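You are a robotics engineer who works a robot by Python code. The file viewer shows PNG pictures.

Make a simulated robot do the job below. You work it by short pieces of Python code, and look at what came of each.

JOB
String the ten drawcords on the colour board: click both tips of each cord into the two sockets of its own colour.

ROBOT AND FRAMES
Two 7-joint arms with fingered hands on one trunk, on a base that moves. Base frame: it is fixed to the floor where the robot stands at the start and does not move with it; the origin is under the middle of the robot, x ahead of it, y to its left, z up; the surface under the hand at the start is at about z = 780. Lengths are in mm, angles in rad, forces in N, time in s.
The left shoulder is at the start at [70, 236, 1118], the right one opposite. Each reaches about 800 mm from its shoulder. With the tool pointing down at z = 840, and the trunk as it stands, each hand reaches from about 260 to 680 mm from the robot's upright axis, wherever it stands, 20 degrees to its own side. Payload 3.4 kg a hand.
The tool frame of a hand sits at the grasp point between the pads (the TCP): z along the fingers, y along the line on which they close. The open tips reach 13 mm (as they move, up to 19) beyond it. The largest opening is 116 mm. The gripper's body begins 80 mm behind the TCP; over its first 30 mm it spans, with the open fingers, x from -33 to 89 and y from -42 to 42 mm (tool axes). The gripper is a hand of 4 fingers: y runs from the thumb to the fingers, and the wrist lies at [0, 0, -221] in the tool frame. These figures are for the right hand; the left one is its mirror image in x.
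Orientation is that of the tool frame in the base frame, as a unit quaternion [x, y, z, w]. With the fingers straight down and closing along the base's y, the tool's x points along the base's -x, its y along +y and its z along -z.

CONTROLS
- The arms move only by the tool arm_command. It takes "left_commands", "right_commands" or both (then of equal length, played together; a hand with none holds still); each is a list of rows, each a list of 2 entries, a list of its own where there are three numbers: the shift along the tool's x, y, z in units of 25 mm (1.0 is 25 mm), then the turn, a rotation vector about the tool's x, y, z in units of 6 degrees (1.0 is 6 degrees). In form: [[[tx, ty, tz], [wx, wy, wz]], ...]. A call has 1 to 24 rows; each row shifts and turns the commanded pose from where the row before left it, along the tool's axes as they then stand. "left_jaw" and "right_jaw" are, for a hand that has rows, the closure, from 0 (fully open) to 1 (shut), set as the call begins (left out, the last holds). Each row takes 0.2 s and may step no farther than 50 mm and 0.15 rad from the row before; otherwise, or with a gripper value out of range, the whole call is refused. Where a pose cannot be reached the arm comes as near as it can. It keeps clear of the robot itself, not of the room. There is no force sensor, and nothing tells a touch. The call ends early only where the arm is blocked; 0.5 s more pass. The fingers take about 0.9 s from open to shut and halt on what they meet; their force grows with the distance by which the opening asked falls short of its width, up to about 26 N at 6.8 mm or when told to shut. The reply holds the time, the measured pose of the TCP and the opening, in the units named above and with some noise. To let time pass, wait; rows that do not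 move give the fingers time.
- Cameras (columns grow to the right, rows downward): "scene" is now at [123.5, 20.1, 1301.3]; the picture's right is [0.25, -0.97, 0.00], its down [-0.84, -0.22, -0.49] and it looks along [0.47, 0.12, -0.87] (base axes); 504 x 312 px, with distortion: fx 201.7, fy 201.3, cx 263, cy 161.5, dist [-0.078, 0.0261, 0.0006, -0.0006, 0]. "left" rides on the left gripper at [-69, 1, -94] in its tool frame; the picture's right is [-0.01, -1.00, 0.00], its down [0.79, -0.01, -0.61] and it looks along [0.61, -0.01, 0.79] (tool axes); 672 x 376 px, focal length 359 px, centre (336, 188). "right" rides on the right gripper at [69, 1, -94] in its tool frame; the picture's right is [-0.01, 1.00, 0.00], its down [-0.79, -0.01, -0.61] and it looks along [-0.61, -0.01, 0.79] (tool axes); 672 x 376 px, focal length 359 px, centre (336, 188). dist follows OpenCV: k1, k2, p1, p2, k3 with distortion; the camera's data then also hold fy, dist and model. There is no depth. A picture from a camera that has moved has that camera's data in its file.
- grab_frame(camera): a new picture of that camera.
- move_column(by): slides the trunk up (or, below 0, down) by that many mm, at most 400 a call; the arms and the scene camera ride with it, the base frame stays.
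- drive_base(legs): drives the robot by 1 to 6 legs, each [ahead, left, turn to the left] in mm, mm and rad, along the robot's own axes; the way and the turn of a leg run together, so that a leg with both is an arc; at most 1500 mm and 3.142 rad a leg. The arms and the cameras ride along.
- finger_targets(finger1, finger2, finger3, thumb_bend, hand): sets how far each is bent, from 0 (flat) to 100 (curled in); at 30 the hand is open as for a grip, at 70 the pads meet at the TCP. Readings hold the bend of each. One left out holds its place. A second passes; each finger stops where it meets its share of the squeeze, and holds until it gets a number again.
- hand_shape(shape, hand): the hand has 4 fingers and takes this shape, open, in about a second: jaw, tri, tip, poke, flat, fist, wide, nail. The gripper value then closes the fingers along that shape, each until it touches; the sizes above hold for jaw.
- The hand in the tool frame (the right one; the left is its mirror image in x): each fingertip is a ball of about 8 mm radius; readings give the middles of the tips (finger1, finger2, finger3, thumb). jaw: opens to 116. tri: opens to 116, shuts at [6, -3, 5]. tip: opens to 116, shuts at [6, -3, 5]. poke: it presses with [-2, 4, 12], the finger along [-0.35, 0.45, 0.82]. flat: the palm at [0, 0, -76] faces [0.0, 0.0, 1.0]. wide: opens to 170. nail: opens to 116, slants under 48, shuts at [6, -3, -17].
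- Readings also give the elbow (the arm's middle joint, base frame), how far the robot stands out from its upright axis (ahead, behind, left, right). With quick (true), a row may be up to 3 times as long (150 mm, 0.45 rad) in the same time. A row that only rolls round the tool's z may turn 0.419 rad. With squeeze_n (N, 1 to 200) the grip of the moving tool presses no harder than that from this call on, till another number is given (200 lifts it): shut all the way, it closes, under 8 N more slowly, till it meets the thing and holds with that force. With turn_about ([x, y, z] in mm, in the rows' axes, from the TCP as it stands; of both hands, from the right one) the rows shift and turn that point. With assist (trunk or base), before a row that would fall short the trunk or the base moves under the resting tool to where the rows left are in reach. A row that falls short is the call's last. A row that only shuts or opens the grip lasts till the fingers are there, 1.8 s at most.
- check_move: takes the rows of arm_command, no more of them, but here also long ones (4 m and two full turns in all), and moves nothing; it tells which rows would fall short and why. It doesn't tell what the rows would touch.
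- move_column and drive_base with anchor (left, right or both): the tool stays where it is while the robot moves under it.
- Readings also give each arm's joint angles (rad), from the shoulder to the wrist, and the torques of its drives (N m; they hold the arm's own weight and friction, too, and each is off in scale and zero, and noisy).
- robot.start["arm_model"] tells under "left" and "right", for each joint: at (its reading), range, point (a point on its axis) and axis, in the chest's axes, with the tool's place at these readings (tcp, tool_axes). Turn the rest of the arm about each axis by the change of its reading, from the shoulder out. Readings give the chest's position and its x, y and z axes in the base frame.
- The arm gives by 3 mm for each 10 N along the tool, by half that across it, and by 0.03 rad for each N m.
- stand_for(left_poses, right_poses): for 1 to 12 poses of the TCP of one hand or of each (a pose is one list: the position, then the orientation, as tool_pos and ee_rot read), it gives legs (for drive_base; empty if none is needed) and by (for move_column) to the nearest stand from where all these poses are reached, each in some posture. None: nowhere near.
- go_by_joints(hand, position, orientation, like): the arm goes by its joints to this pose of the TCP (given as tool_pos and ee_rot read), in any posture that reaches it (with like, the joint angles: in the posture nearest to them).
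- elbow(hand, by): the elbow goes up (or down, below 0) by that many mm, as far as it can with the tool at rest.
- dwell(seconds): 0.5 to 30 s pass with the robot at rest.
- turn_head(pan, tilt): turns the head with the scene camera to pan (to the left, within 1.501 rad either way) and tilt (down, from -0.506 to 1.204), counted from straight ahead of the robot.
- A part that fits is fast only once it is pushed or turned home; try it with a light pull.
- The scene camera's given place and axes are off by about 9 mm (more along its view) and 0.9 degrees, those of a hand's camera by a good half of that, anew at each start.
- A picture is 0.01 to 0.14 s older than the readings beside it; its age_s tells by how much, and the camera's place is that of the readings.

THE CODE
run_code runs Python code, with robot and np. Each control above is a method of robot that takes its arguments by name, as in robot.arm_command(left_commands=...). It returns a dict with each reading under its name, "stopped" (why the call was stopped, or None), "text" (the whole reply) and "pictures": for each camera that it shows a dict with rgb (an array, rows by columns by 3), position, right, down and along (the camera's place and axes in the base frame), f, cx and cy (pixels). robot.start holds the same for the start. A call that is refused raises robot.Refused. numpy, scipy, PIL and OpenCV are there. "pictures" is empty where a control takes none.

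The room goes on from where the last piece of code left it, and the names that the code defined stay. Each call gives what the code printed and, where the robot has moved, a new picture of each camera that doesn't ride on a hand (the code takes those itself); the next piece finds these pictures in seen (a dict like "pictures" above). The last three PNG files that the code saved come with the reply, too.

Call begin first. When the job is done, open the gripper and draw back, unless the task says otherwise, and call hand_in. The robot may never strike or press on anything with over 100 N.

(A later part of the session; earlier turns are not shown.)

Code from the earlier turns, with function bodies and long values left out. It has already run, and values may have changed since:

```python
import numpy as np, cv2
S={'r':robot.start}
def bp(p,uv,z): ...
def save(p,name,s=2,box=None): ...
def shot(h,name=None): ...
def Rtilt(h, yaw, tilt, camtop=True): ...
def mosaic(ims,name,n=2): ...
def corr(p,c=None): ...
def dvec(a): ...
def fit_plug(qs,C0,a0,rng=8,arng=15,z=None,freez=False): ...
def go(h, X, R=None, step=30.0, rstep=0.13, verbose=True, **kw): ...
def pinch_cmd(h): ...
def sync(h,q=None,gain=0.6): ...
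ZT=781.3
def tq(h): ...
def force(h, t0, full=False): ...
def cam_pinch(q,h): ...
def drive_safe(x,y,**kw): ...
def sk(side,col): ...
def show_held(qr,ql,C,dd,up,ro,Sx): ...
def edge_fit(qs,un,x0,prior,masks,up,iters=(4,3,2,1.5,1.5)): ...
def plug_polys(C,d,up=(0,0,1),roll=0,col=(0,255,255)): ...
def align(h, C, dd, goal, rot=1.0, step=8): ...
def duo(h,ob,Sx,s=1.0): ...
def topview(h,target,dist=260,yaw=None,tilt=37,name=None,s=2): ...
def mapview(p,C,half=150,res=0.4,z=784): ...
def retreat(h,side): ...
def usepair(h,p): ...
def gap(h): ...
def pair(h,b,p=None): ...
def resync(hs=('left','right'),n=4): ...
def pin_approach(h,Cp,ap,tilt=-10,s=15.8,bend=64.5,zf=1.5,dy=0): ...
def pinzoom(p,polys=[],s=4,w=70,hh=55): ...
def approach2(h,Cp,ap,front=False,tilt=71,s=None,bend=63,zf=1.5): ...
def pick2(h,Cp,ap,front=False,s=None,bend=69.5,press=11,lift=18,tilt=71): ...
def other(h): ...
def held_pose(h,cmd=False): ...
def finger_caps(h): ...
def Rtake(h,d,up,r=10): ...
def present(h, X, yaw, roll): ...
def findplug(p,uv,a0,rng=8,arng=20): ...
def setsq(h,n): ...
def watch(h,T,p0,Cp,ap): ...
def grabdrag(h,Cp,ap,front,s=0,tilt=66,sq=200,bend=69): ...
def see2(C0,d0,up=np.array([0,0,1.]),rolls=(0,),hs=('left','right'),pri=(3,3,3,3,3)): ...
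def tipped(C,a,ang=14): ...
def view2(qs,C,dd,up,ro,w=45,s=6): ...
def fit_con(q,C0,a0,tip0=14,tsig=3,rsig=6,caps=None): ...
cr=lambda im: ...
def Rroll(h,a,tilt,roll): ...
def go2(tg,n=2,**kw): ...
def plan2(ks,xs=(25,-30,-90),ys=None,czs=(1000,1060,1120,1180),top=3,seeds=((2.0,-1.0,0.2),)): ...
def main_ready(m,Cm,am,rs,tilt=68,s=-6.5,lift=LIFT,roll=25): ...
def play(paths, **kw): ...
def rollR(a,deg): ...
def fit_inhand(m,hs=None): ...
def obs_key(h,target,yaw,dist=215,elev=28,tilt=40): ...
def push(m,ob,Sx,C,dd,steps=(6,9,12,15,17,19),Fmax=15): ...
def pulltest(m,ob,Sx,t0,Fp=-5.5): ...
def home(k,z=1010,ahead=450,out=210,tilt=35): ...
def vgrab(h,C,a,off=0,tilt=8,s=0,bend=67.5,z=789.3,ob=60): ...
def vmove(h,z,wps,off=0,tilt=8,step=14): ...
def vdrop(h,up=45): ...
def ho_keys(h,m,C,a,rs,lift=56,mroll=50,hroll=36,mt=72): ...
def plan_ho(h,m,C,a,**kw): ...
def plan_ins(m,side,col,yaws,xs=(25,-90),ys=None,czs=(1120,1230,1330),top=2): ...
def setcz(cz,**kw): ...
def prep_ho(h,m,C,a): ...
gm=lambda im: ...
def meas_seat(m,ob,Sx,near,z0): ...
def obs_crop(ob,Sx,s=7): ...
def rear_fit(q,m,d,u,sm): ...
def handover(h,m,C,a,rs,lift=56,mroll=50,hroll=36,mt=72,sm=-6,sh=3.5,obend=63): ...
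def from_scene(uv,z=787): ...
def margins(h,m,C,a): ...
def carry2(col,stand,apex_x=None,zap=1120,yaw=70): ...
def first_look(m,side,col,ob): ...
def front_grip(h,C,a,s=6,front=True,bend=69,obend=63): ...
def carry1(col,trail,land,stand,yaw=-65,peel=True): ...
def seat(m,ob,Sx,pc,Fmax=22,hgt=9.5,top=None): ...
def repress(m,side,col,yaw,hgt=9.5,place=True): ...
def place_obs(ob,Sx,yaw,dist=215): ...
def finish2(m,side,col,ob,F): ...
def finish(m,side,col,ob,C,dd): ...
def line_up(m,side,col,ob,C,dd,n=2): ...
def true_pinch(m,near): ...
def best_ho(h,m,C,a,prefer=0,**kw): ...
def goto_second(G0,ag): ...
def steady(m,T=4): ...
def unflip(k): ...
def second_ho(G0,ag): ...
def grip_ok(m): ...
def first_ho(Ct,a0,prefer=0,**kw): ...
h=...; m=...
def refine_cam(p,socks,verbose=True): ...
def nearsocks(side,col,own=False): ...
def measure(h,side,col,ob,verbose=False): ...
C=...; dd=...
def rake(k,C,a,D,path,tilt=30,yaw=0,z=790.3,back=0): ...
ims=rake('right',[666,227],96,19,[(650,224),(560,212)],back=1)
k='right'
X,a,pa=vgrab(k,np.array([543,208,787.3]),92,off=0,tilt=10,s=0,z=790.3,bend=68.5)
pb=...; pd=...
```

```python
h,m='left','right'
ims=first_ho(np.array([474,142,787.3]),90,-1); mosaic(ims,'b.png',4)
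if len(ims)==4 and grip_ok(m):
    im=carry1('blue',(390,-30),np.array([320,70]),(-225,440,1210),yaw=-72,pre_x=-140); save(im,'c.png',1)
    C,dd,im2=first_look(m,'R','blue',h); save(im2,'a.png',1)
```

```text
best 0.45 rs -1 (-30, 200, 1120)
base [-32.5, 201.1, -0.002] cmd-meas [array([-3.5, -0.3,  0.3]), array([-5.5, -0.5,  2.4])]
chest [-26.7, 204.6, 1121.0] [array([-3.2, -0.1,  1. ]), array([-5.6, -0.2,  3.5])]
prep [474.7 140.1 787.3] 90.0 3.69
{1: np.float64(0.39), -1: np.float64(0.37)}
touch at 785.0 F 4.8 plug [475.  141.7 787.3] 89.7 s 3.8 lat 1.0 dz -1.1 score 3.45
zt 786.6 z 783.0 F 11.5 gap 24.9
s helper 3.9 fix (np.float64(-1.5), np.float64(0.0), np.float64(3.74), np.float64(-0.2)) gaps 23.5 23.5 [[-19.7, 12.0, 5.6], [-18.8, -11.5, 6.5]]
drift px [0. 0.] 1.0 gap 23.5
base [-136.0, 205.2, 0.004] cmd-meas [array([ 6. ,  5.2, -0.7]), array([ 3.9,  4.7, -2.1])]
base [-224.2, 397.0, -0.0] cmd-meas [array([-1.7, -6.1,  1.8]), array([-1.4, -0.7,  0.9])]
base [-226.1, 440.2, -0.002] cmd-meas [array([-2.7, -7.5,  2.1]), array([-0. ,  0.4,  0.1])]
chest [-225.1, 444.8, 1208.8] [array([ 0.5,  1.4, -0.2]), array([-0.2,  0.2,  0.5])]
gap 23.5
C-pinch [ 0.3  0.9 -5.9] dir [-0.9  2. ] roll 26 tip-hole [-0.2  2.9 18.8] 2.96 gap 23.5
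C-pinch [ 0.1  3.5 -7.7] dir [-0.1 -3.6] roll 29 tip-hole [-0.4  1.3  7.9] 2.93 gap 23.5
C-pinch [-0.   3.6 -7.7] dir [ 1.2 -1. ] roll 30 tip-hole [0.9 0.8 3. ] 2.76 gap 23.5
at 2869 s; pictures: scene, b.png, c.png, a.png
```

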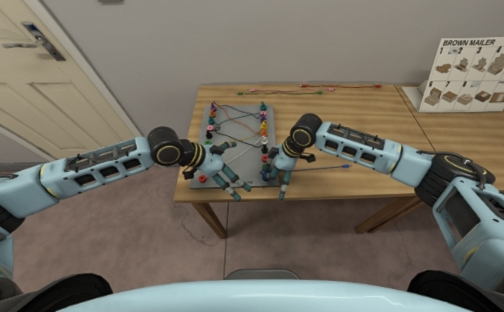

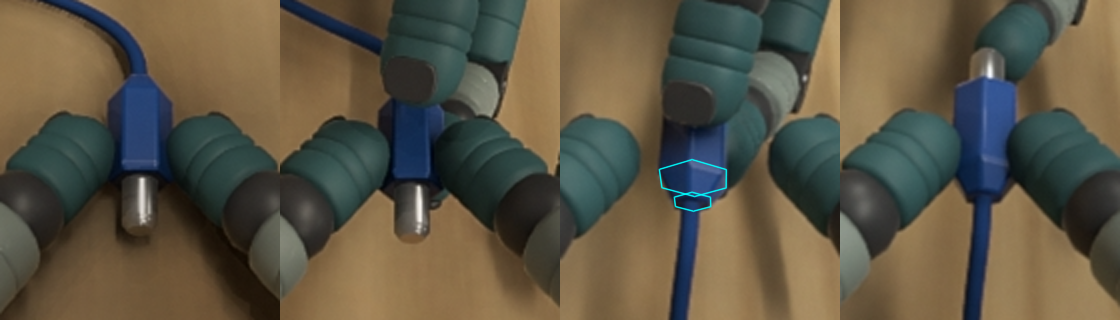

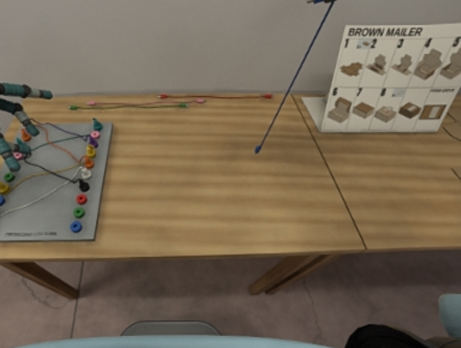

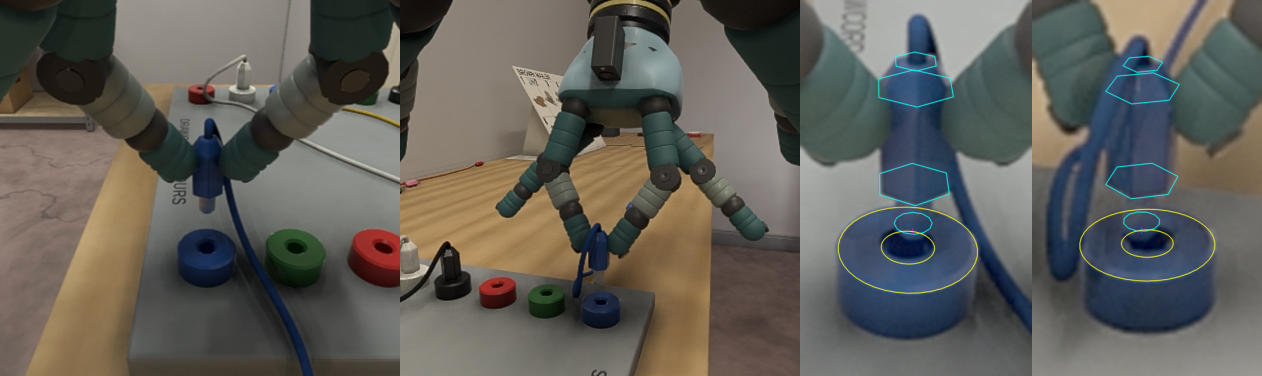

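```python
Sx=sk('R','blue'); align(m,C,dd,Sx+[0,0,3.2],rot=0.3)
C,dd,ro,up,qs=measure(m,'R','blue',h,True); save(gm(show_held(qs[0],qs[1],C,dd,up,ro,Sx)),'a.png',1)
```

```text
right cam fix [-1.5  0.1 -0.6 -0.  -0.9 -1.4] res [0.1 0.2 0.4]
left cam fix [ 0.3  0.8 -0.4 -0.9  0.8  0.8] res [0.4 0.2 0.2]
C-pinch [-0.2  3.7 -7.7] dir [ 0.8 -1. ] roll 29 tip-hole [-0.3  0.5  2.6] 2.78 gap 23.5
at 2869 s; pictures: scene, a.png
```

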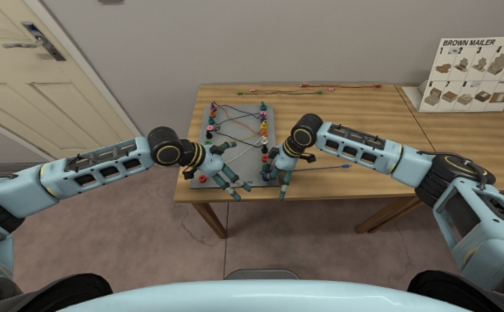

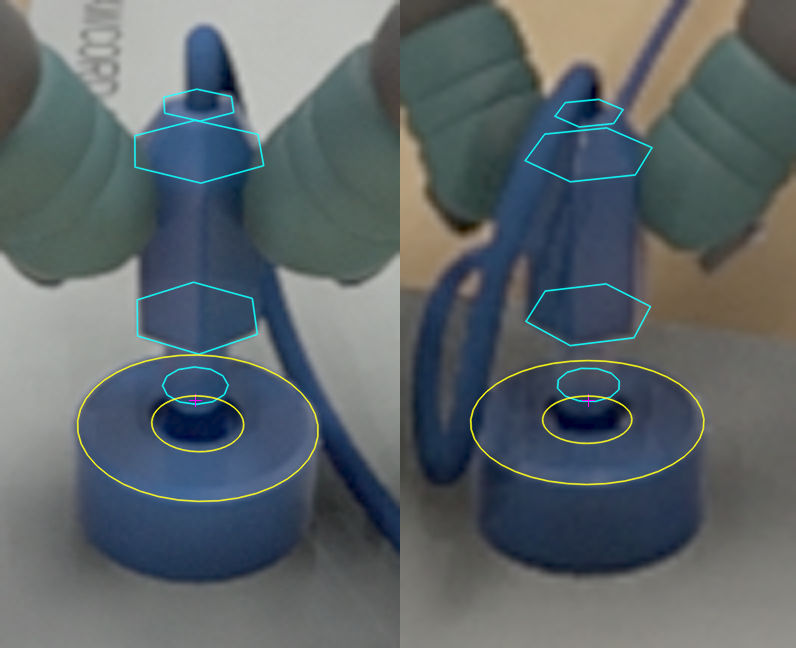

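```python
G0=from_scene((345,167)); print(G0)
ims=finish(m,'R','blue',h,C,dd); mosaic(ims,'a.png',4)
def second_ho(G0,ag,**kw):
    h,m='right','left'; Ct=np.r_[G0[0]+10,G0[1]-15,787.3]
    rs,st=best_ho(h,m,Ct,ag,**kw); drive_safe(st[0],st[1]); setcz(st[2]); resync()
    C,a,im=prep_ho(h,m,Ct,ag); mg=margins(h,m,C,a); print(mg); return C,a,im,max(mg,key=mg.get)
if len(ims)==4:
    retreat('right','R'); home('left'); home('right')
    h,m='right','left'; C,a,im,rs=second_ho(G0,-82,xs=(-150,-210)); save(im,'b.png',1)
```

```text
[268.6 151.2 787. ]
[(6, [-0.7, -1.9, 5.3]), (10, [-1.2, -2.2, 8.6]), (13, [-1.2, -1.4, 8.5])] gap 23.2
after push C-S [ 0.2  0.3 11.7] dir [-0.6 -2.9] 2.67 pinch-S [ 0.7 -3.7 20.3]
seat [(5, 6.6, 16.2), (9, 12.0, 15.9), (12, 17.8, 16.7), (15, 22.1, 15.7)]
best 0.45 rs -1 (-150, 200, 1180)
base [-148.7, 201.7, 0.004] cmd-meas [array([-0.3,  4.9, -0.4]), array([0.6, 5.1, 2.2])]
chest [-147.2, 203.2, 1182.4] [array([-0.2,  3.6, -1.1]), array([1.3, 4.5, 0.3])]
prep [282.3 129.9 787.3] -84.6 3.92
{1: np.float64(0.41), -1: np.float64(0.46)}
at 2908 s; pictures: scene, a.png, b.png
```

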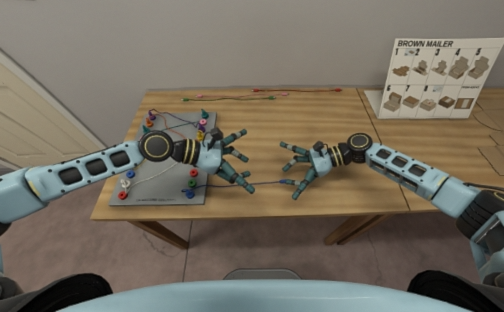

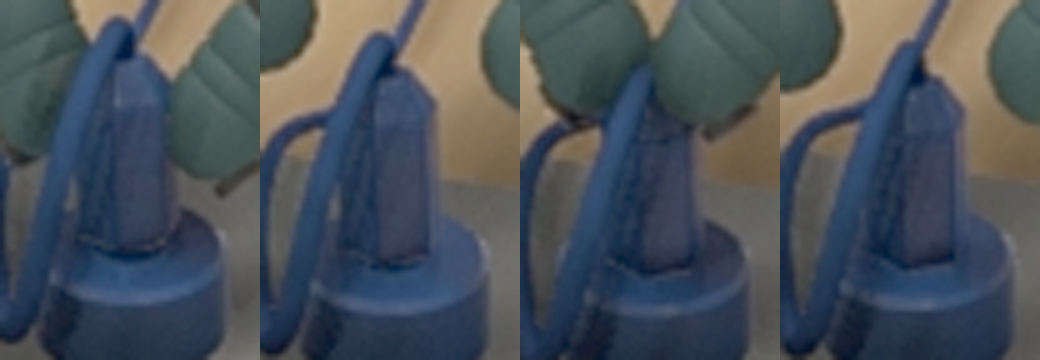

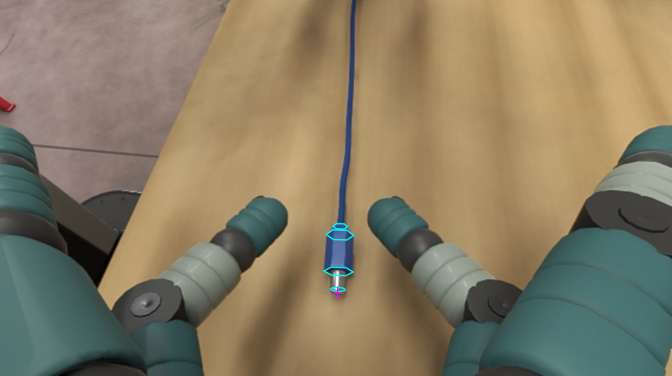

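```python
ims=handover(h,m,C,a,rs); mosaic(ims,'b.png',4)
if len(ims)==4 and grip_ok(m):
    im=carry2('blue',(-140,560,1225),apex_x=265,yaw=72)
    C,dd,im2=first_look(m,'L','blue',h); save(im2,'a.png',1)
```

```text
touch at 785.9 F 4.7 plug [282.8 129.1 787.3] -84.6 s 4.6 lat -0.3 dz 1.1 score 3.67
zt 787.5 z 783.8 F 12.4 gap 24.9
s helper 5.3 fix (np.float64(1.5), np.float64(1.5), np.float64(3.6), np.float64(-0.3)) gaps 23.7 23.7 [[18.7, 12.0, 6.3], [19.1, -11.7, 5.8]]
drift px [0. 0.] 1.0 gap 23.7
chest [-146.2, 202.8, 1229.4] [array([1.2, 1.3, 0.8]), array([1.5, 0.5, 2.4])]
base [-141.1, 396.8, -0.01] cmd-meas [array([-0.8,  8.6, -0.3]), array([-6.3,  0.7, -0.8])]
base [-138.1, 562.7, -0.002] cmd-meas [array([-0.2,  5.3,  0.3]), array([-2.5,  0.5,  0. ])]
gap 23.7
C-pinch [ 0.1  0.6 -5.9] dir [-1.  -2.3] roll 31 tip-hole [ 0.4  0.8 19.3] 3.22 gap 23.7
C-pinch [ 0.2  0.7 -5.8] dir [ 0.2 -0.5] roll 30 tip-hole [-0.1 -0.8  8.8] 3.23 gap 23.7
C-pinch [ 0.2  0.6 -5.8] dir [0.3 1.4] roll 30 tip-hole [0.4 0.5 3.3] 2.99 gap 23.7
at 2989 s; pictures: scene, b.png, a.png
```

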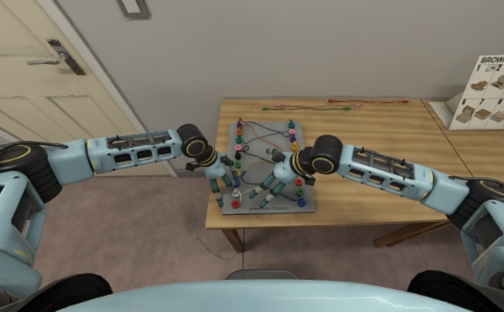

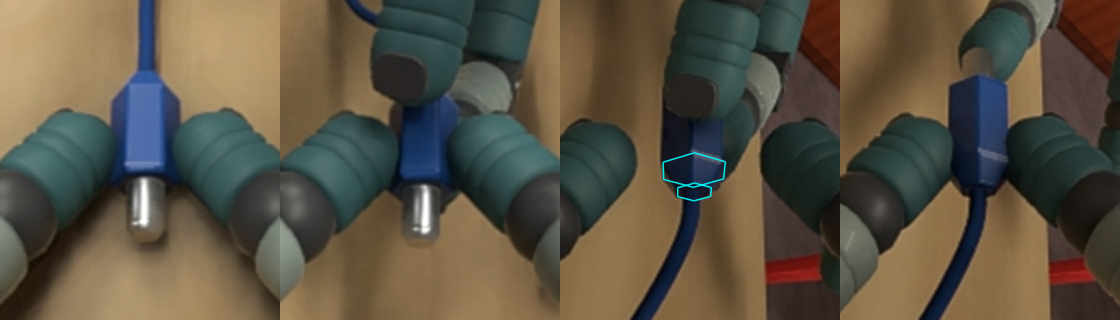

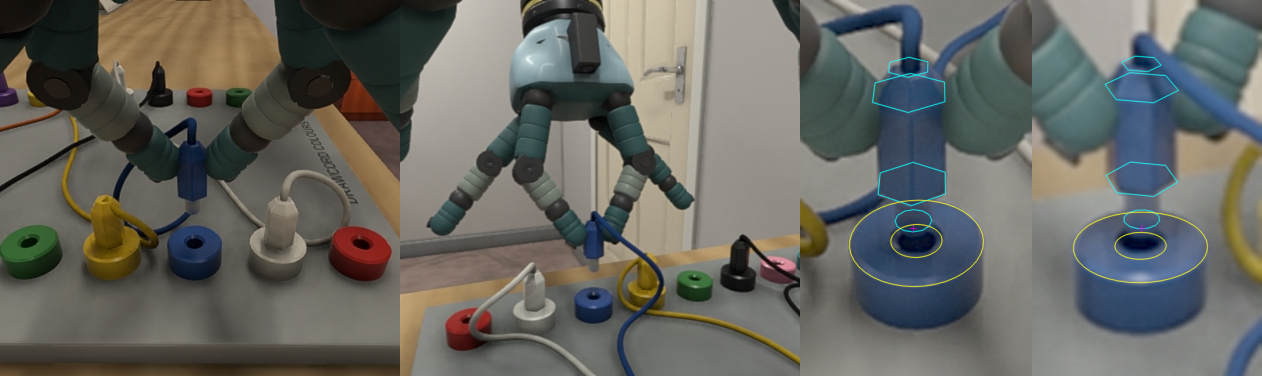

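```python
ims=finish(m,'L','blue',h,C,dd); mosaic(ims,'a.png',4)
if len(ims)==4:
    retreat(m,'L'); home('right'); home('left'); pair('left',15)
    go('left',[420,820,930],Rtilt('left',0,78)); pw=shot('left'); save(pw,'b.png',1.5); home('left')
```

```text
[(6, [-0.5, 0.5, 4.5]), (10, [-0.6, 0.7, 7.4]), (13, [-1.1, 0.6, 7.7])] gap 21.8
after push C-S [-0.2  0.5 11.3] dir [1.1 3.1] 2.79 pinch-S [-1.2  0.1 17.7]
seat [(5, 3.6, 13.5), (9, 7.2, 13.5), (12, 12.5, 12.2), (15, 18.2, 12.2), (17, 21.9, 12.4), (19, 26.5, 12.2)]
left pinch at [417.5 820.9 931.4] err [-2.4  0.9  1.4] rot [2.1 8.8 6.9] q [1.19, 1.1, -1.96, 1.99, -0.6, -1.05, -2.62]
at 3040 s; pictures: scene, a.png, b.png
```

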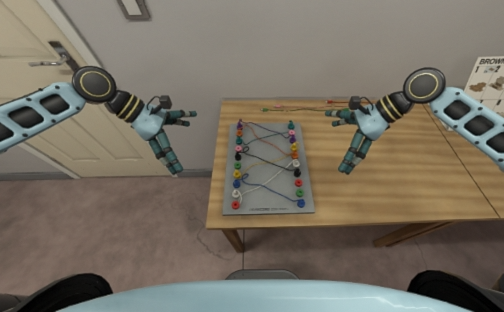

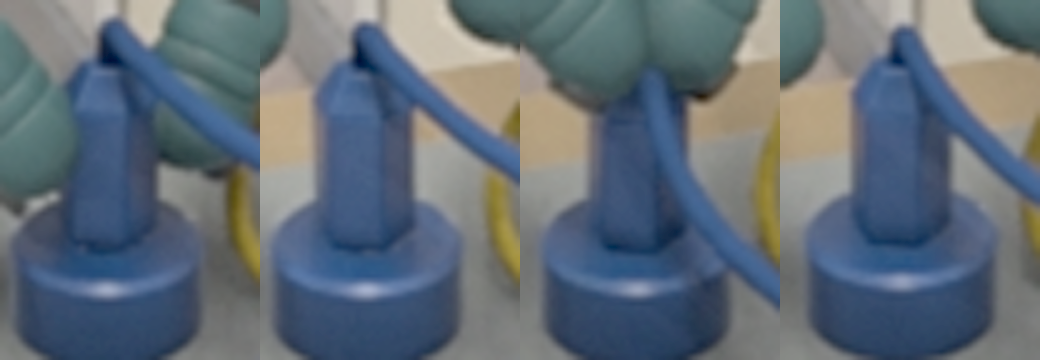

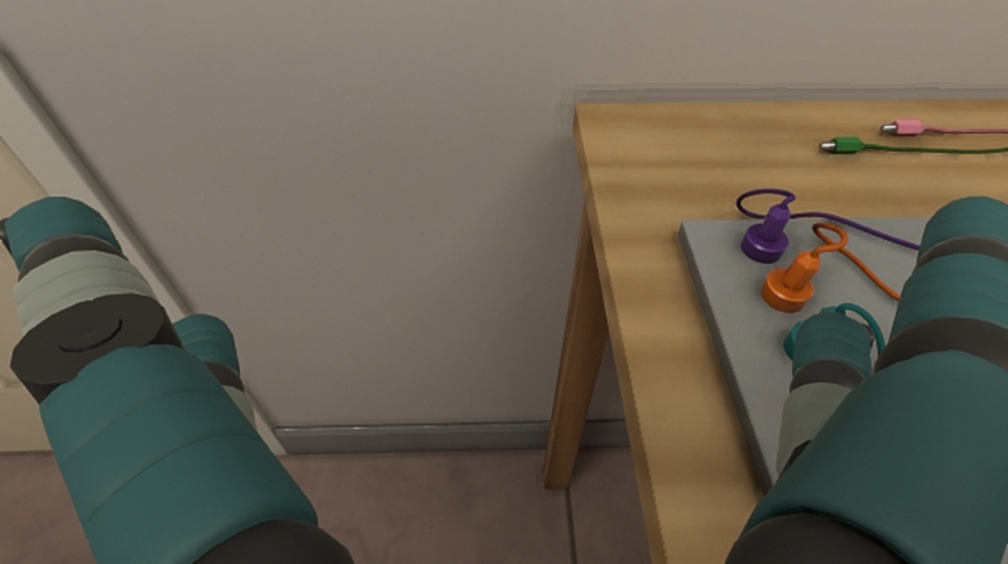

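```python
q=corr(pw); print('skirting foot',bp(q,np.array([450,451])/1.5,0),bp(q,np.array([300,453])/1.5,0),'table corner',bp(q,np.array([577,104])/1.5,ZT),bp(q,np.array([900,101])/1.5,ZT),'leg',bp(q,np.array([557,488])/1.5,0),'green',bp(q,np.array([847,146])/1.5,787),S['r']['left_joint angles'])
drive_safe(25,380); setcz(1050); resync()
ims=rake('right',[707,157],-90,17,[(690,152),(600,120),(575,105)],tilt=32,back=1); mosaic([pinzoom(x,[],1,160,150) for x in ims],'a.png',5)
```

```text
skirting foot [779.2 929.4   0. ] [ 775.9 1230.     0. ] table corner [771.1 756.1 781.3] [775.6 462.9 781.3] leg [704.8 719.    0. ] green [699.7 545.4 787. ] [1.426, 1.218, -1.487, 1.861, 2.025, -1.19, 0.531]
base [-92.8, 384.4, 0.01] cmd-meas [array([-6.4,  6. , -3.7]), array([-3.1,  7.4,  0.7])]
base [23.8, 375.7, -0.003] cmd-meas [array([-5.4, -0.4, -1.3]), array([-6.3,  1.6,  1.6])]
chest [27.5, 374.2, 1051.4] [array([-3.9, -0.8, -3.7]), array([-5.3,  2.2, -0.7])]
rake [712.3 148.9 787.3] -88.4 1.72 z 789.6 F [-0.4 -0.7  4.8]
at 3061 s; pictures: scene, a.png
```

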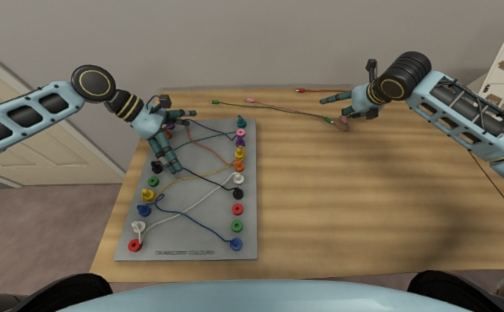

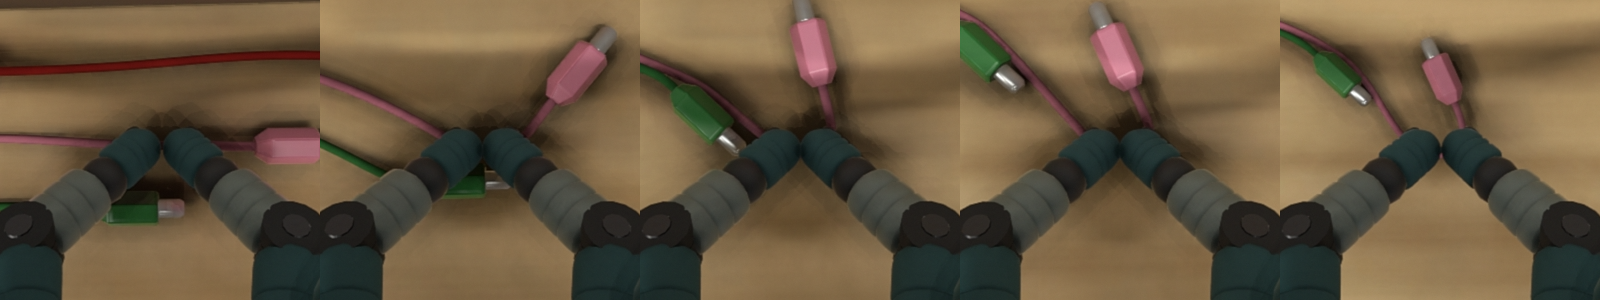

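```python
pair('right',20); p2=topview('right',[610,150,785],250,70,37); p3=topview('right',[630,290,785],280,70,37); home('right')
mosaic([mapview(p3,[640,300],160,0.5),mapview(p2,[640,150],160,0.5)],'a.png')
```

```text
at 3069 s; pictures: scene, a.png
```

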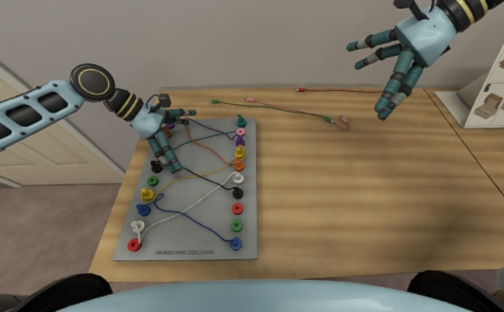

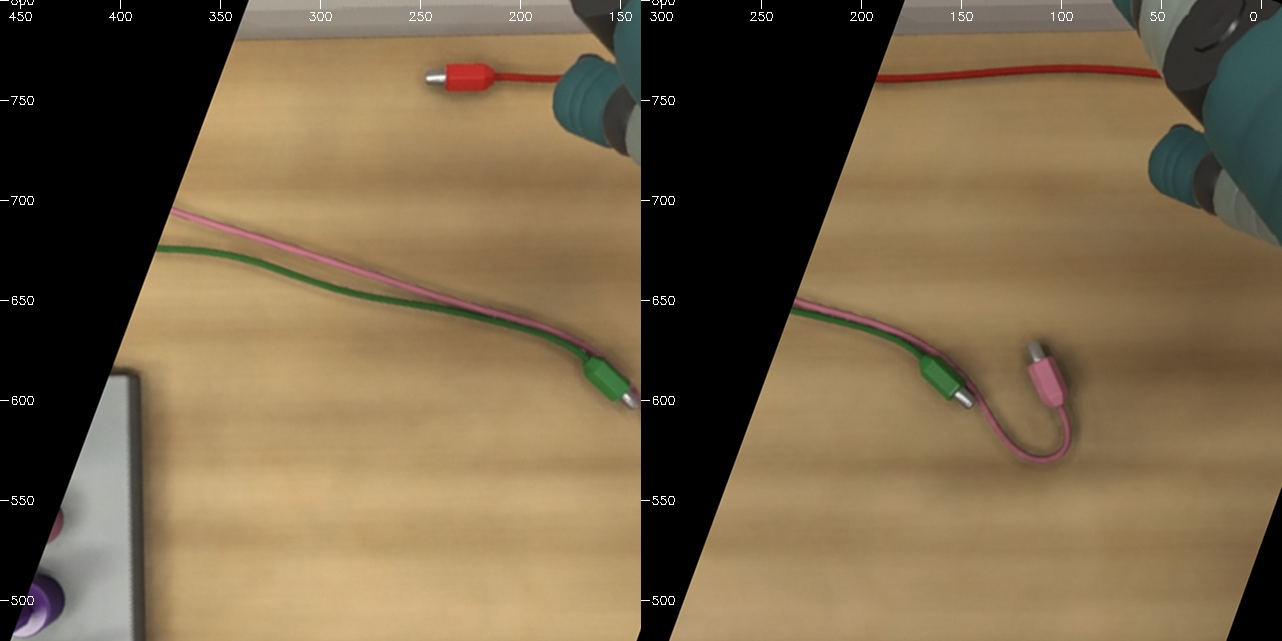

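```python
k='right'; drive_safe(25,290); resync()
go(k,[590,100,930],Rtilt(k,150,0),verbose=False)
X,a,pa=vgrab(k,np.array([611,108,787.3]),20,off=180,tilt=0,s=0,z=790.3,bend=68.5)
pb=vmove(k,X[2],[(X[0]+10,X[1]-20,-25)],off=180,tilt=0); print(gap(k)); ims=[pa,pb]
if 21<gap(k)<28:
    pb=vmove(k,X[2],[(622,40,-85),(612,-15,-95)],off=180,tilt=0); print(gap(k)); ims.append(vdrop(k,90))
    go(k,[590,120,900],Rtilt(k,170,0),verbose=False)
    X,a,pa=vgrab(k,np.array([611,160,787.3]),-133,off=0,tilt=0,s=0,z=790.3,bend=68.5)
    pb=vmove(k,X[2],[(X[0]-20,X[1]-18,-135)],tilt=0); print(gap(k)); ims+=[pa,pb]
mosaic([pinzoom(x,[],1,160,150) for x in ims],'a.png',5)
```

```text
base [28.0, 289.1, 0.007] cmd-meas [array([0.9, 2.5, 2.8]), array([3.2, 1.4, 3. ])]
vgrab [610.7 105.2 787.3] 23.8 2.74 gap 23.1 z 790.2
23.0
22.1
vgrab [611.6 156.  787.3] -133.2 2.38 gap 24.1 z 790.1
24.2
at 3102 s; pictures: scene, a.png
```

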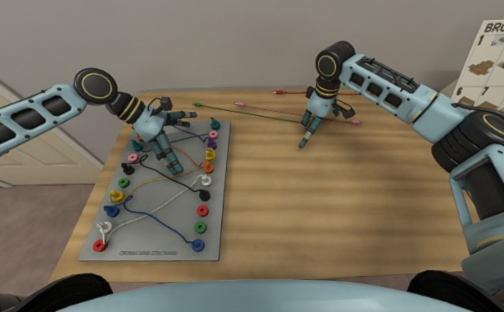

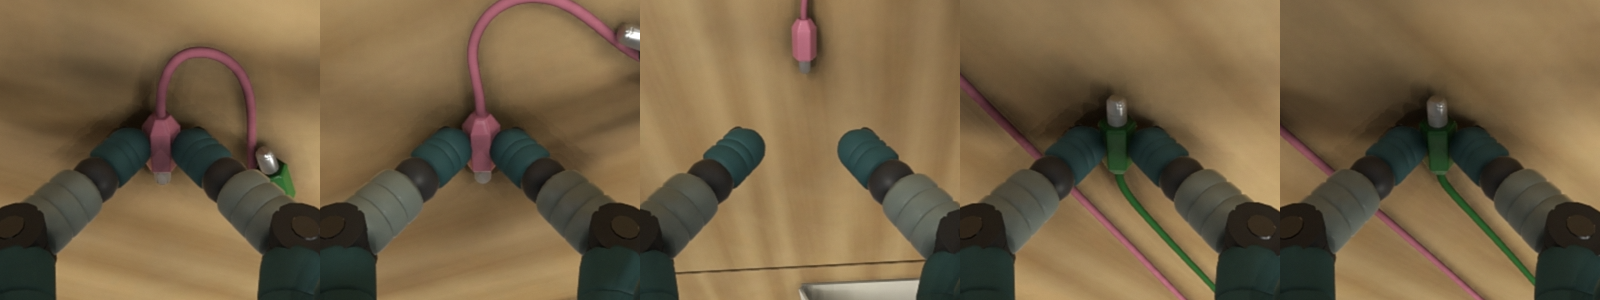

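```python
pb=vmove(k,X[2],[(560,70,-120),(525,30,-160),(482,45,-225),(462,90,-260),(460,140,-270)],tilt=0); print(gap(k)); pd=vdrop(k); home(k)
mosaic([x['rgb'] for x in (pb,pd)],'a.png',2)
r2=plan_ins('right','R','green',(-72,),xs=(-150,-210),top=1)
```

```text
24.8
yaw -72
  0.88 base(-150,500) cz 1330 {'right': [0.9, 0.6, -1.7, 1.5, 1.3, -0.8, -2.3], 'left': [0.9, 0.8, -1.6, 1.9, 1.0, -0.5, -1.6]}
at 3115 s; pictures: scene, a.png
```

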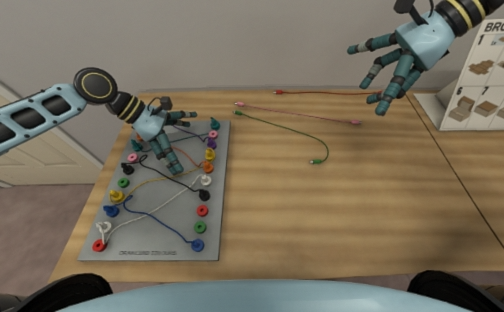

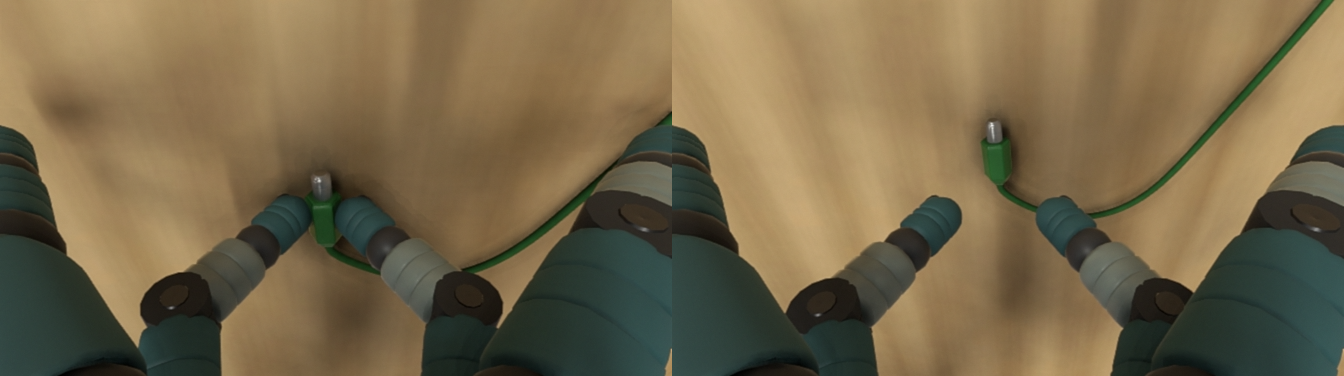

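```python
h,m='left','right'
ims=first_ho(np.array([457,140,787.3]),96,-1); mosaic(ims,'b.png',4)
if len(ims)==4 and grip_ok(m):
    im=carry1('green',(410,60),np.array([345,70]),(-185,450,1210),yaw=-72,pre_x=-100); save(im,'c.png',1)
    C,dd,im2=first_look(m,'R','green',h); save(im2,'a.png',1)
```

```text
best 0.46 rs -1 (-30, 200, 1120)
base [-25.0, 197.4, -0.004] cmd-meas [array([  1.7, -12.5,  -4.1]), array([ 3.8, -6.8,  0.8])]
chest [-27.5, 201.3, 1120.1] [array([  1.5, -10.6,  -5.2]), array([ 4.1, -3.9,  1.9])]
prep [459.  138.  787.3] 93.9 3.0
{1: np.float64(0.38), -1: np.float64(0.42)}
touch at 784.1 F 5.2 plug [459.  136.9 787.3] 94.3 s 4.0 lat -0.1 dz -0.6 score 2.68
zt 785.8 z 782.5 F 11.5 gap 24.9
s helper 4.8 fix (np.float64(-1.5), np.float64(0.5), np.float64(3.22), np.float64(-0.8)) gaps 24.2 24.2 [[-18.5, 9.3, 5.1], [-20.2, -14.9, 7.3]]
drift px [0. 0.] 1.0 gap 24.2
base [-106.8, 200.3, -0.002] cmd-meas [array([-5.6,  1. , -0.2]), array([-5.3, -0.1, -0.8])]
base [-182.6, 400.7, -0.001] cmd-meas [array([ 2.5, -1.1,  0.3]), array([-0.3, -0.9,  0.7])]
base [-185.7, 451.7, -0.0] cmd-meas [array([ 2.2,  1.8, -0.3]), array([-0. , -0.4,  0.8])]
chest [-183.5, 451.9, 1210.4] [array([ 1. , -0.7,  0.6]), array([-0.3, -0.9,  0.2])]
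gap 23.2
C-pinch [-0.8  1.9 -6.2] dir [-7.5  1.4] roll 29 tip-hole [ 0.7  2.6 19.9] 3.26 gap 23.2
C-pinch [-0.1  1.9 -6.3] dir [-1.2 -1.3] roll 32 tip-hole [ 0.1 -0.5  8.9] 2.92 gap 23.2
C-pinch [-0.3  1.7 -6.3] dir [-0.2  0.9] roll 30 tip-hole [-0.6  0.1  4.3] 2.87 gap 23.2
at 3222 s; pictures: scene, b.png, c.png, a.png
```

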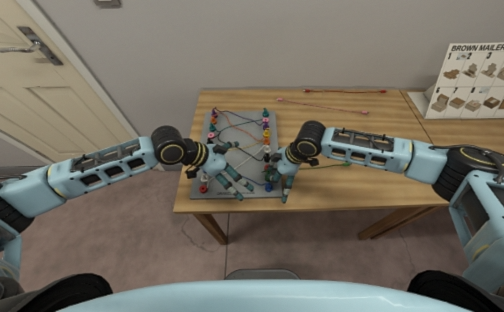

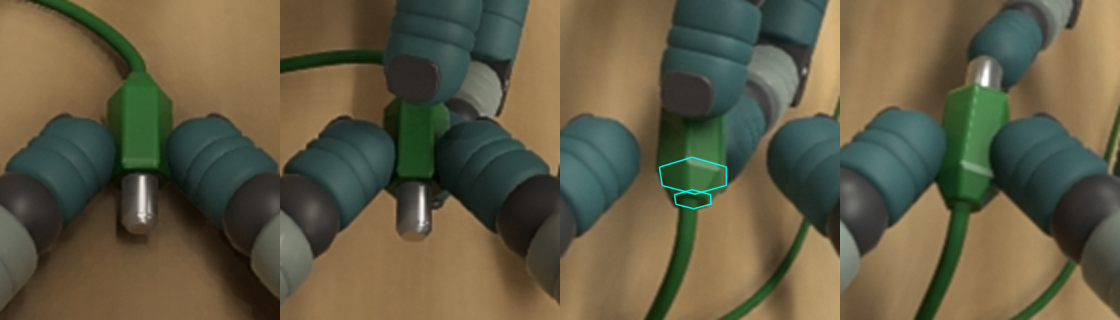

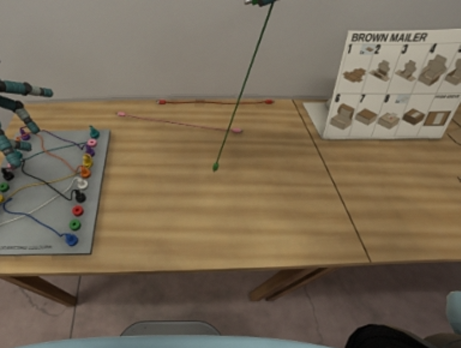

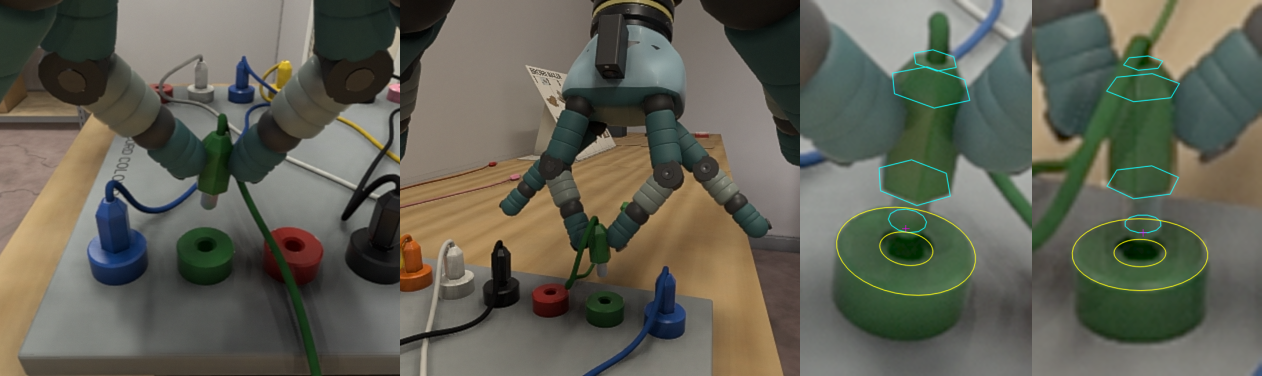

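```python
G0=from_scene((346,164)); print(G0)
ims=finish(m,'R','green',h,C,dd); mosaic(ims,'a.png',4)
if len(ims)==4:
    retreat('right','R'); home('left'); home('right')
    h,m='right','left'; C,a,im,rs=second_ho(G0,-83,xs=(-90,-150,-210)); save(im,'b.png',1)
```

```text
[322.6 154.2 787. ]
[(6, [0.4, -2.2, 5.8]), (10, [0.8, -2.1, 8.8]), (13, [-0.4, -2.9, 9.3])] gap 22.8
after push C-S [-0.7  0.6 12.1] dir [4.5 1.7] 2.37 pinch-S [-3.7 -2.9 16.5]
seat [(5, 6.0, 15.2), (9, 11.1, 15.1), (12, 14.8, 15.1), (15, 19.5, 15.7), (17, 24.3, 17.0)]
best 0.45 rs -1 (-90, 200, 1180)
base [-90.8, 199.3, -0.005] cmd-meas [array([-2.7,  5.3,  0.6]), array([ 0.1,  3.7, -0.6])]
chest [-89.0, 197.6, 1179.9] [array([-1.6,  2.7, -1. ]), array([ 1. ,  3.1, -0.7])]
prep [331.8 136.4 787.3] -83.7 3.07
{1: np.float64(0.39), -1: np.float64(0.46)}
at 3262 s; pictures: scene, a.png, b.png
```

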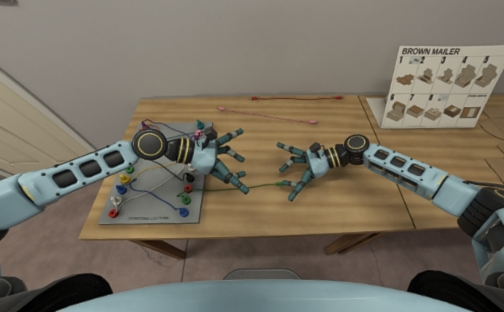

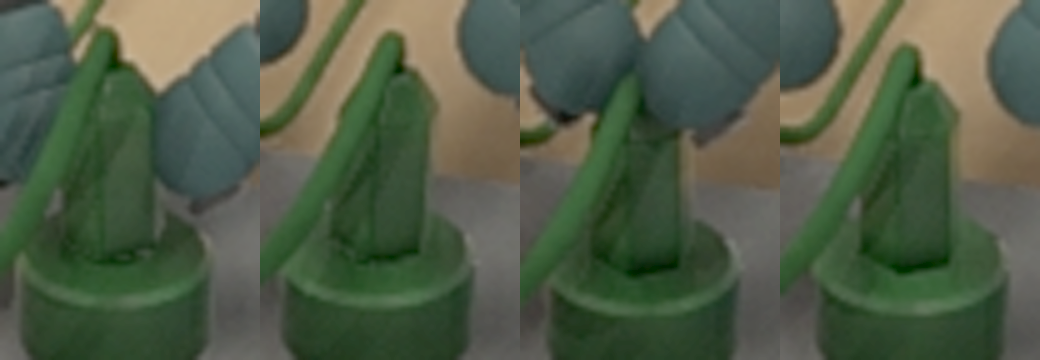

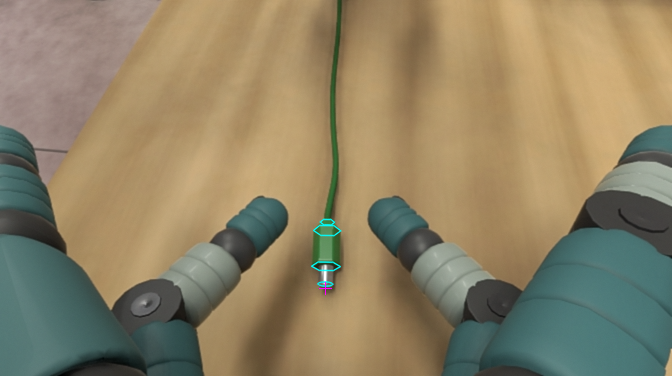

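```python
ims=handover(h,m,C,a,rs); mosaic(ims,'b.png',4)
if len(ims)==4 and grip_ok(m):
    im=carry2('green',(-92,570,1215),apex_x=310,yaw=72)
    C,dd,im2=first_look(m,'L','green',h); save(im2,'a.png',1)
```

```text
touch at 786.8 F 4.3 plug [332.8 135.1 787.3] -83.1 s 3.0 lat -0.1 dz 0.4 score 2.89
zt 788.2 z 784.3 F 10.3 gap 26.2
s helper 3.8 fix (np.float64(1.5), np.float64(1.0), np.float64(3.32), np.float64(0.2)) gaps 23.6 24.5 [[18.9, 14.0, 7.3], [18.6, -10.5, 4.9]]
drift px [0. 0.] 1.0 gap 24.5
chest [-87.4, 196.4, 1233.7] [array([-1.8, -0.4,  0.8]), array([-0.4, -0.7,  2. ])]
base [-97.7, 397.0, 0.001] cmd-meas [array([ 0.2,  2.9, -0.2]), array([-4.7, -0.4, -0.9])]
base [-87.1, 561.1, 0.002] cmd-meas [array([1.3, 9.1, 0.8]), array([ 0.9, -2.3,  0.4])]
gap 23.1
C-pinch [ 0.4  0.3 -6.5] dir [ 5.4 -2.7] roll 31 tip-hole [-0.5 -2.6 16.5] 3.17 gap 23.1
C-pinch [-0.4  0.8 -6.3] dir [ 2.  -1.4] roll 30 tip-hole [0.5 0.2 8.9] 2.98 gap 23.1
C-pinch [-0.5  0.5 -6.6] dir [ 0.7 -0.5] roll 28 tip-hole [-0.4 -0.6  3.6] 2.95 gap 23.1
at 3343 s; pictures: scene, b.png, a.png
```

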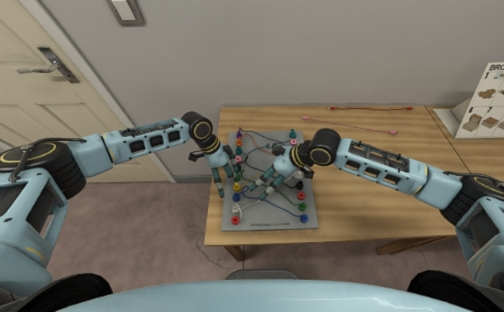

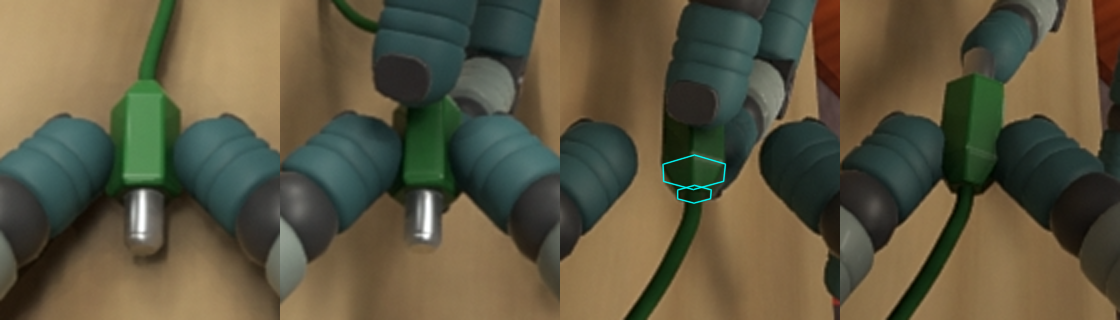

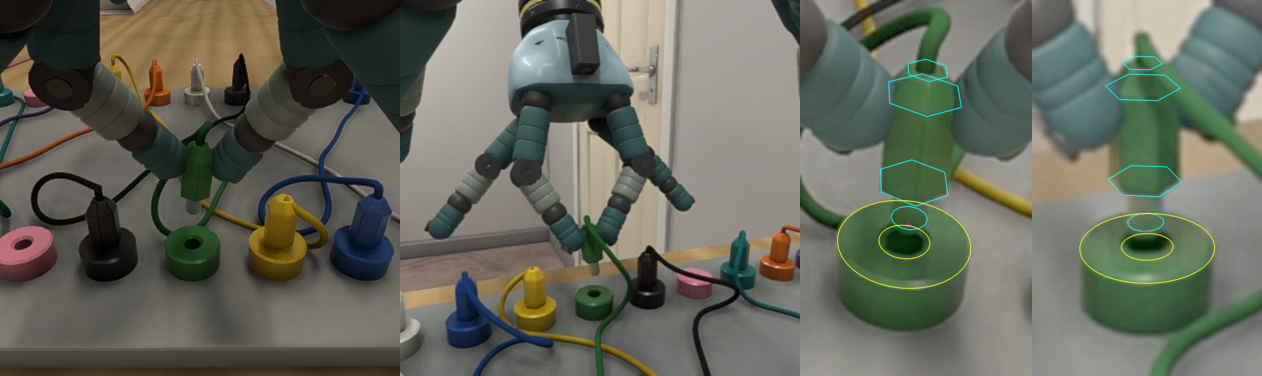

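```python
ims=finish(m,'L','green',h,C,dd); mosaic(ims,'a.png',4)
if len(ims)==4:
    retreat(m,'L'); home('right'); home('left')
    drive_safe(25,230); setcz(1060); resync(); k='right'
    go(k,[570,0,930],Rtilt(k,180,0),verbose=False)
    X,a,pa=vgrab(k,np.array([612,-15,787.3]),-95,off=0,tilt=0,s=0,z=790.3,bend=68.5)
    pb=vmove(k,X[2],[(X[0]-15,X[1]-20,-140)],tilt=0); print(gap(k)); ims=[pa,pb]
    if 21<gap(k)<28:
        pb=vmove(k,X[2],[(550,-40,-190),(495,0,-235),(474,70,-262),(472,135,-270)],tilt=0); print(gap(k)); ims.append(vdrop(k)); home(k)
    mosaic([pinzoom(x,[],1,220,150) for x in ims],'b.png',3)
    r2=plan_ins('right','R','pink',(-72,),czs=(1120,1180),top=2)
```

```text
[(6, [-0.6, 0.6, 5.9]), (10, [-0.9, 0.6, 8.8]), (13, [-1.2, 0.6, 9.1])] gap 24.2
after push C-S [-0.6  1.2 11.5] dir [1.5 0.8] 2.58 pinch-S [ 2.7  1.  17.6]
seat [(5, 4.3, 14.8), (9, 10.5, 13.8), (12, 16.6, 13.9), (15, 20.9, 13.9), (17, 24.9, 13.1)]
base [-91.5, 237.6, -0.0] cmd-meas [array([-0.1,  3.7,  1.5]), array([-2. ,  2.1,  0.7])]
base [20.8, 228.5, -0.009] cmd-meas [array([-2.5,  1.9,  3.4]), array([-6.6,  0.5,  1.9])]
chest [26.2, 228.8, 1063.9] [array([-2.9,  1.9,  1.1]), array([-6.2, -0.4,  0.4])]
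vgrab [610.7 -16.2 787.3] -94.3 2.47 gap 22.3 z 789.7
23.3
24.7
yaw -72
  0.79 base(25,420) cz 1120 {'right': [1.3, 0.4, -1.5, 1.4, 1.6, -1.2, -2.2], 'left': [1.2, 1.0, -1.3, 1.9, 1.7, -1.0, -2.0]}
  0.75 base(25,420) cz 1180 {'right': [1.2, 0.4, -1.6, 1.3, 1.5, -1.1, -2.3], 'left': [1.1, 1.0, -1.4, 1.8, 1.6, -0.9, -2.1]}
at 3408 s; pictures: scene, a.png, b.png
```

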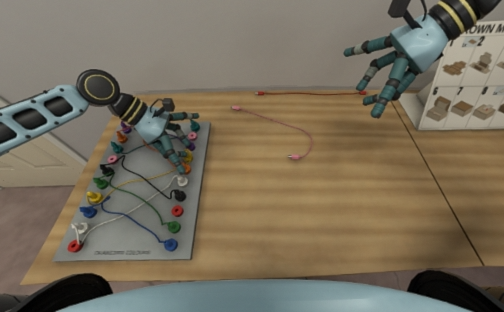

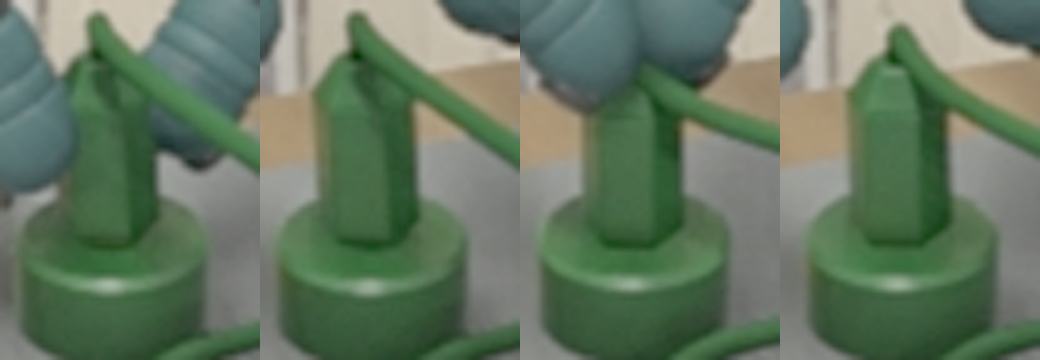

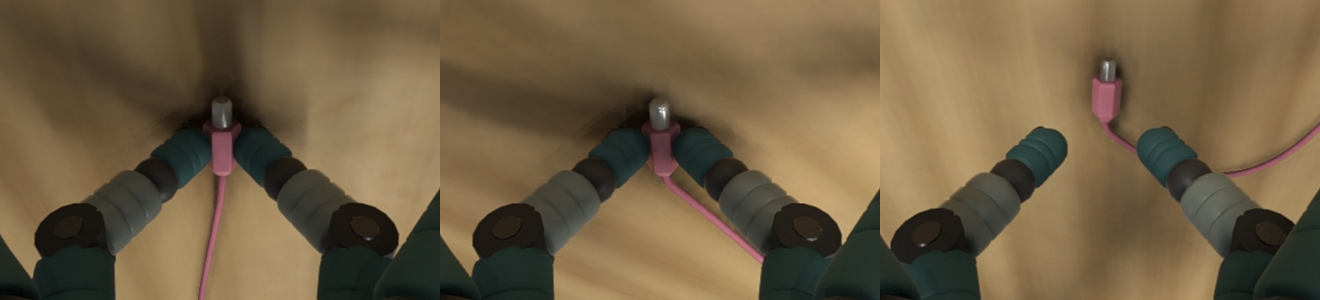

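```python
h,m='left','right'
ims=first_ho(np.array([472,135,787.3]),90,-1); mosaic(ims,'b.png',4)
if len(ims)==4 and grip_ok(m):
    im=carry1('pink',(480,70),np.array([500,65]),(25,418,1150),yaw=-72,pre_x=10)
    C,dd,im2=first_look(m,'R','pink',h); save(im2,'a.png',1)
```

```text
best 0.45 rs -1 (-30, 200, 1120)
base [-25.7, 200.6, 0.007] cmd-meas [array([3.8, 3.3, 2.9]), array([ 3.9,  4.4, -1.6])]
chest [-23.3, 201.6, 1118.8] [array([2.4, 2.6, 2. ]), array([ 4.6,  2.7, -1.7])]
prep [475.6 130.9 787.3] 86.7 2.64
{1: np.float64(0.37), -1: np.float64(0.42)}
touch at 785.9 F 5.8 plug [475.4 131.4 787.3] 86.2 s 3.5 lat -0.7 dz -0.9 score 2.6
zt 787.8 z 783.8 F 10.6 gap 24.9
s helper 6.0 fix (np.float64(-1.0), np.float64(1.5), np.float64(2.85), np.float64(-0.2)) gaps 23.6 23.6 [[-18.5, 10.5, 4.9], [-19.4, -13.1, 6.0]]
drift px [0. 0.] 1.0 gap 23.6
base [7.3, 199.1, -0.005] cmd-meas [array([-2.5, -5.1,  1.6]), array([-5.6, -7.5,  0.6])]
base [26.5, 422.5, -0.002] cmd-meas [array([ 2.8,  4.5, -0.2]), array([ 0.3,  2.8, -2.2])]
chest [29.7, 420.1, 1151.0] [array([-0.4, -0.3,  0.6]), array([0. , 0.4, 1.6])]
gap 22.4
C-pinch [-0.4 -0.9 -6.5] dir [-0.8  2.3] roll 29 tip-hole [-0.2 -0.1 19.7] 2.71 gap 22.4
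C-pinch [-0.4 -0.6 -6.7] dir [-0.2  2.8] roll 29 tip-hole [1.2 2.1 9. ] 2.29 gap 22.4
C-pinch [-0.3 -0.9 -6.6] dir [ 0.3 -1.1] roll 29 tip-hole [-0.7 -1.4  3.2] 2.21 gap 22.4
at 3505 s; pictures: scene, b.png, a.png
```

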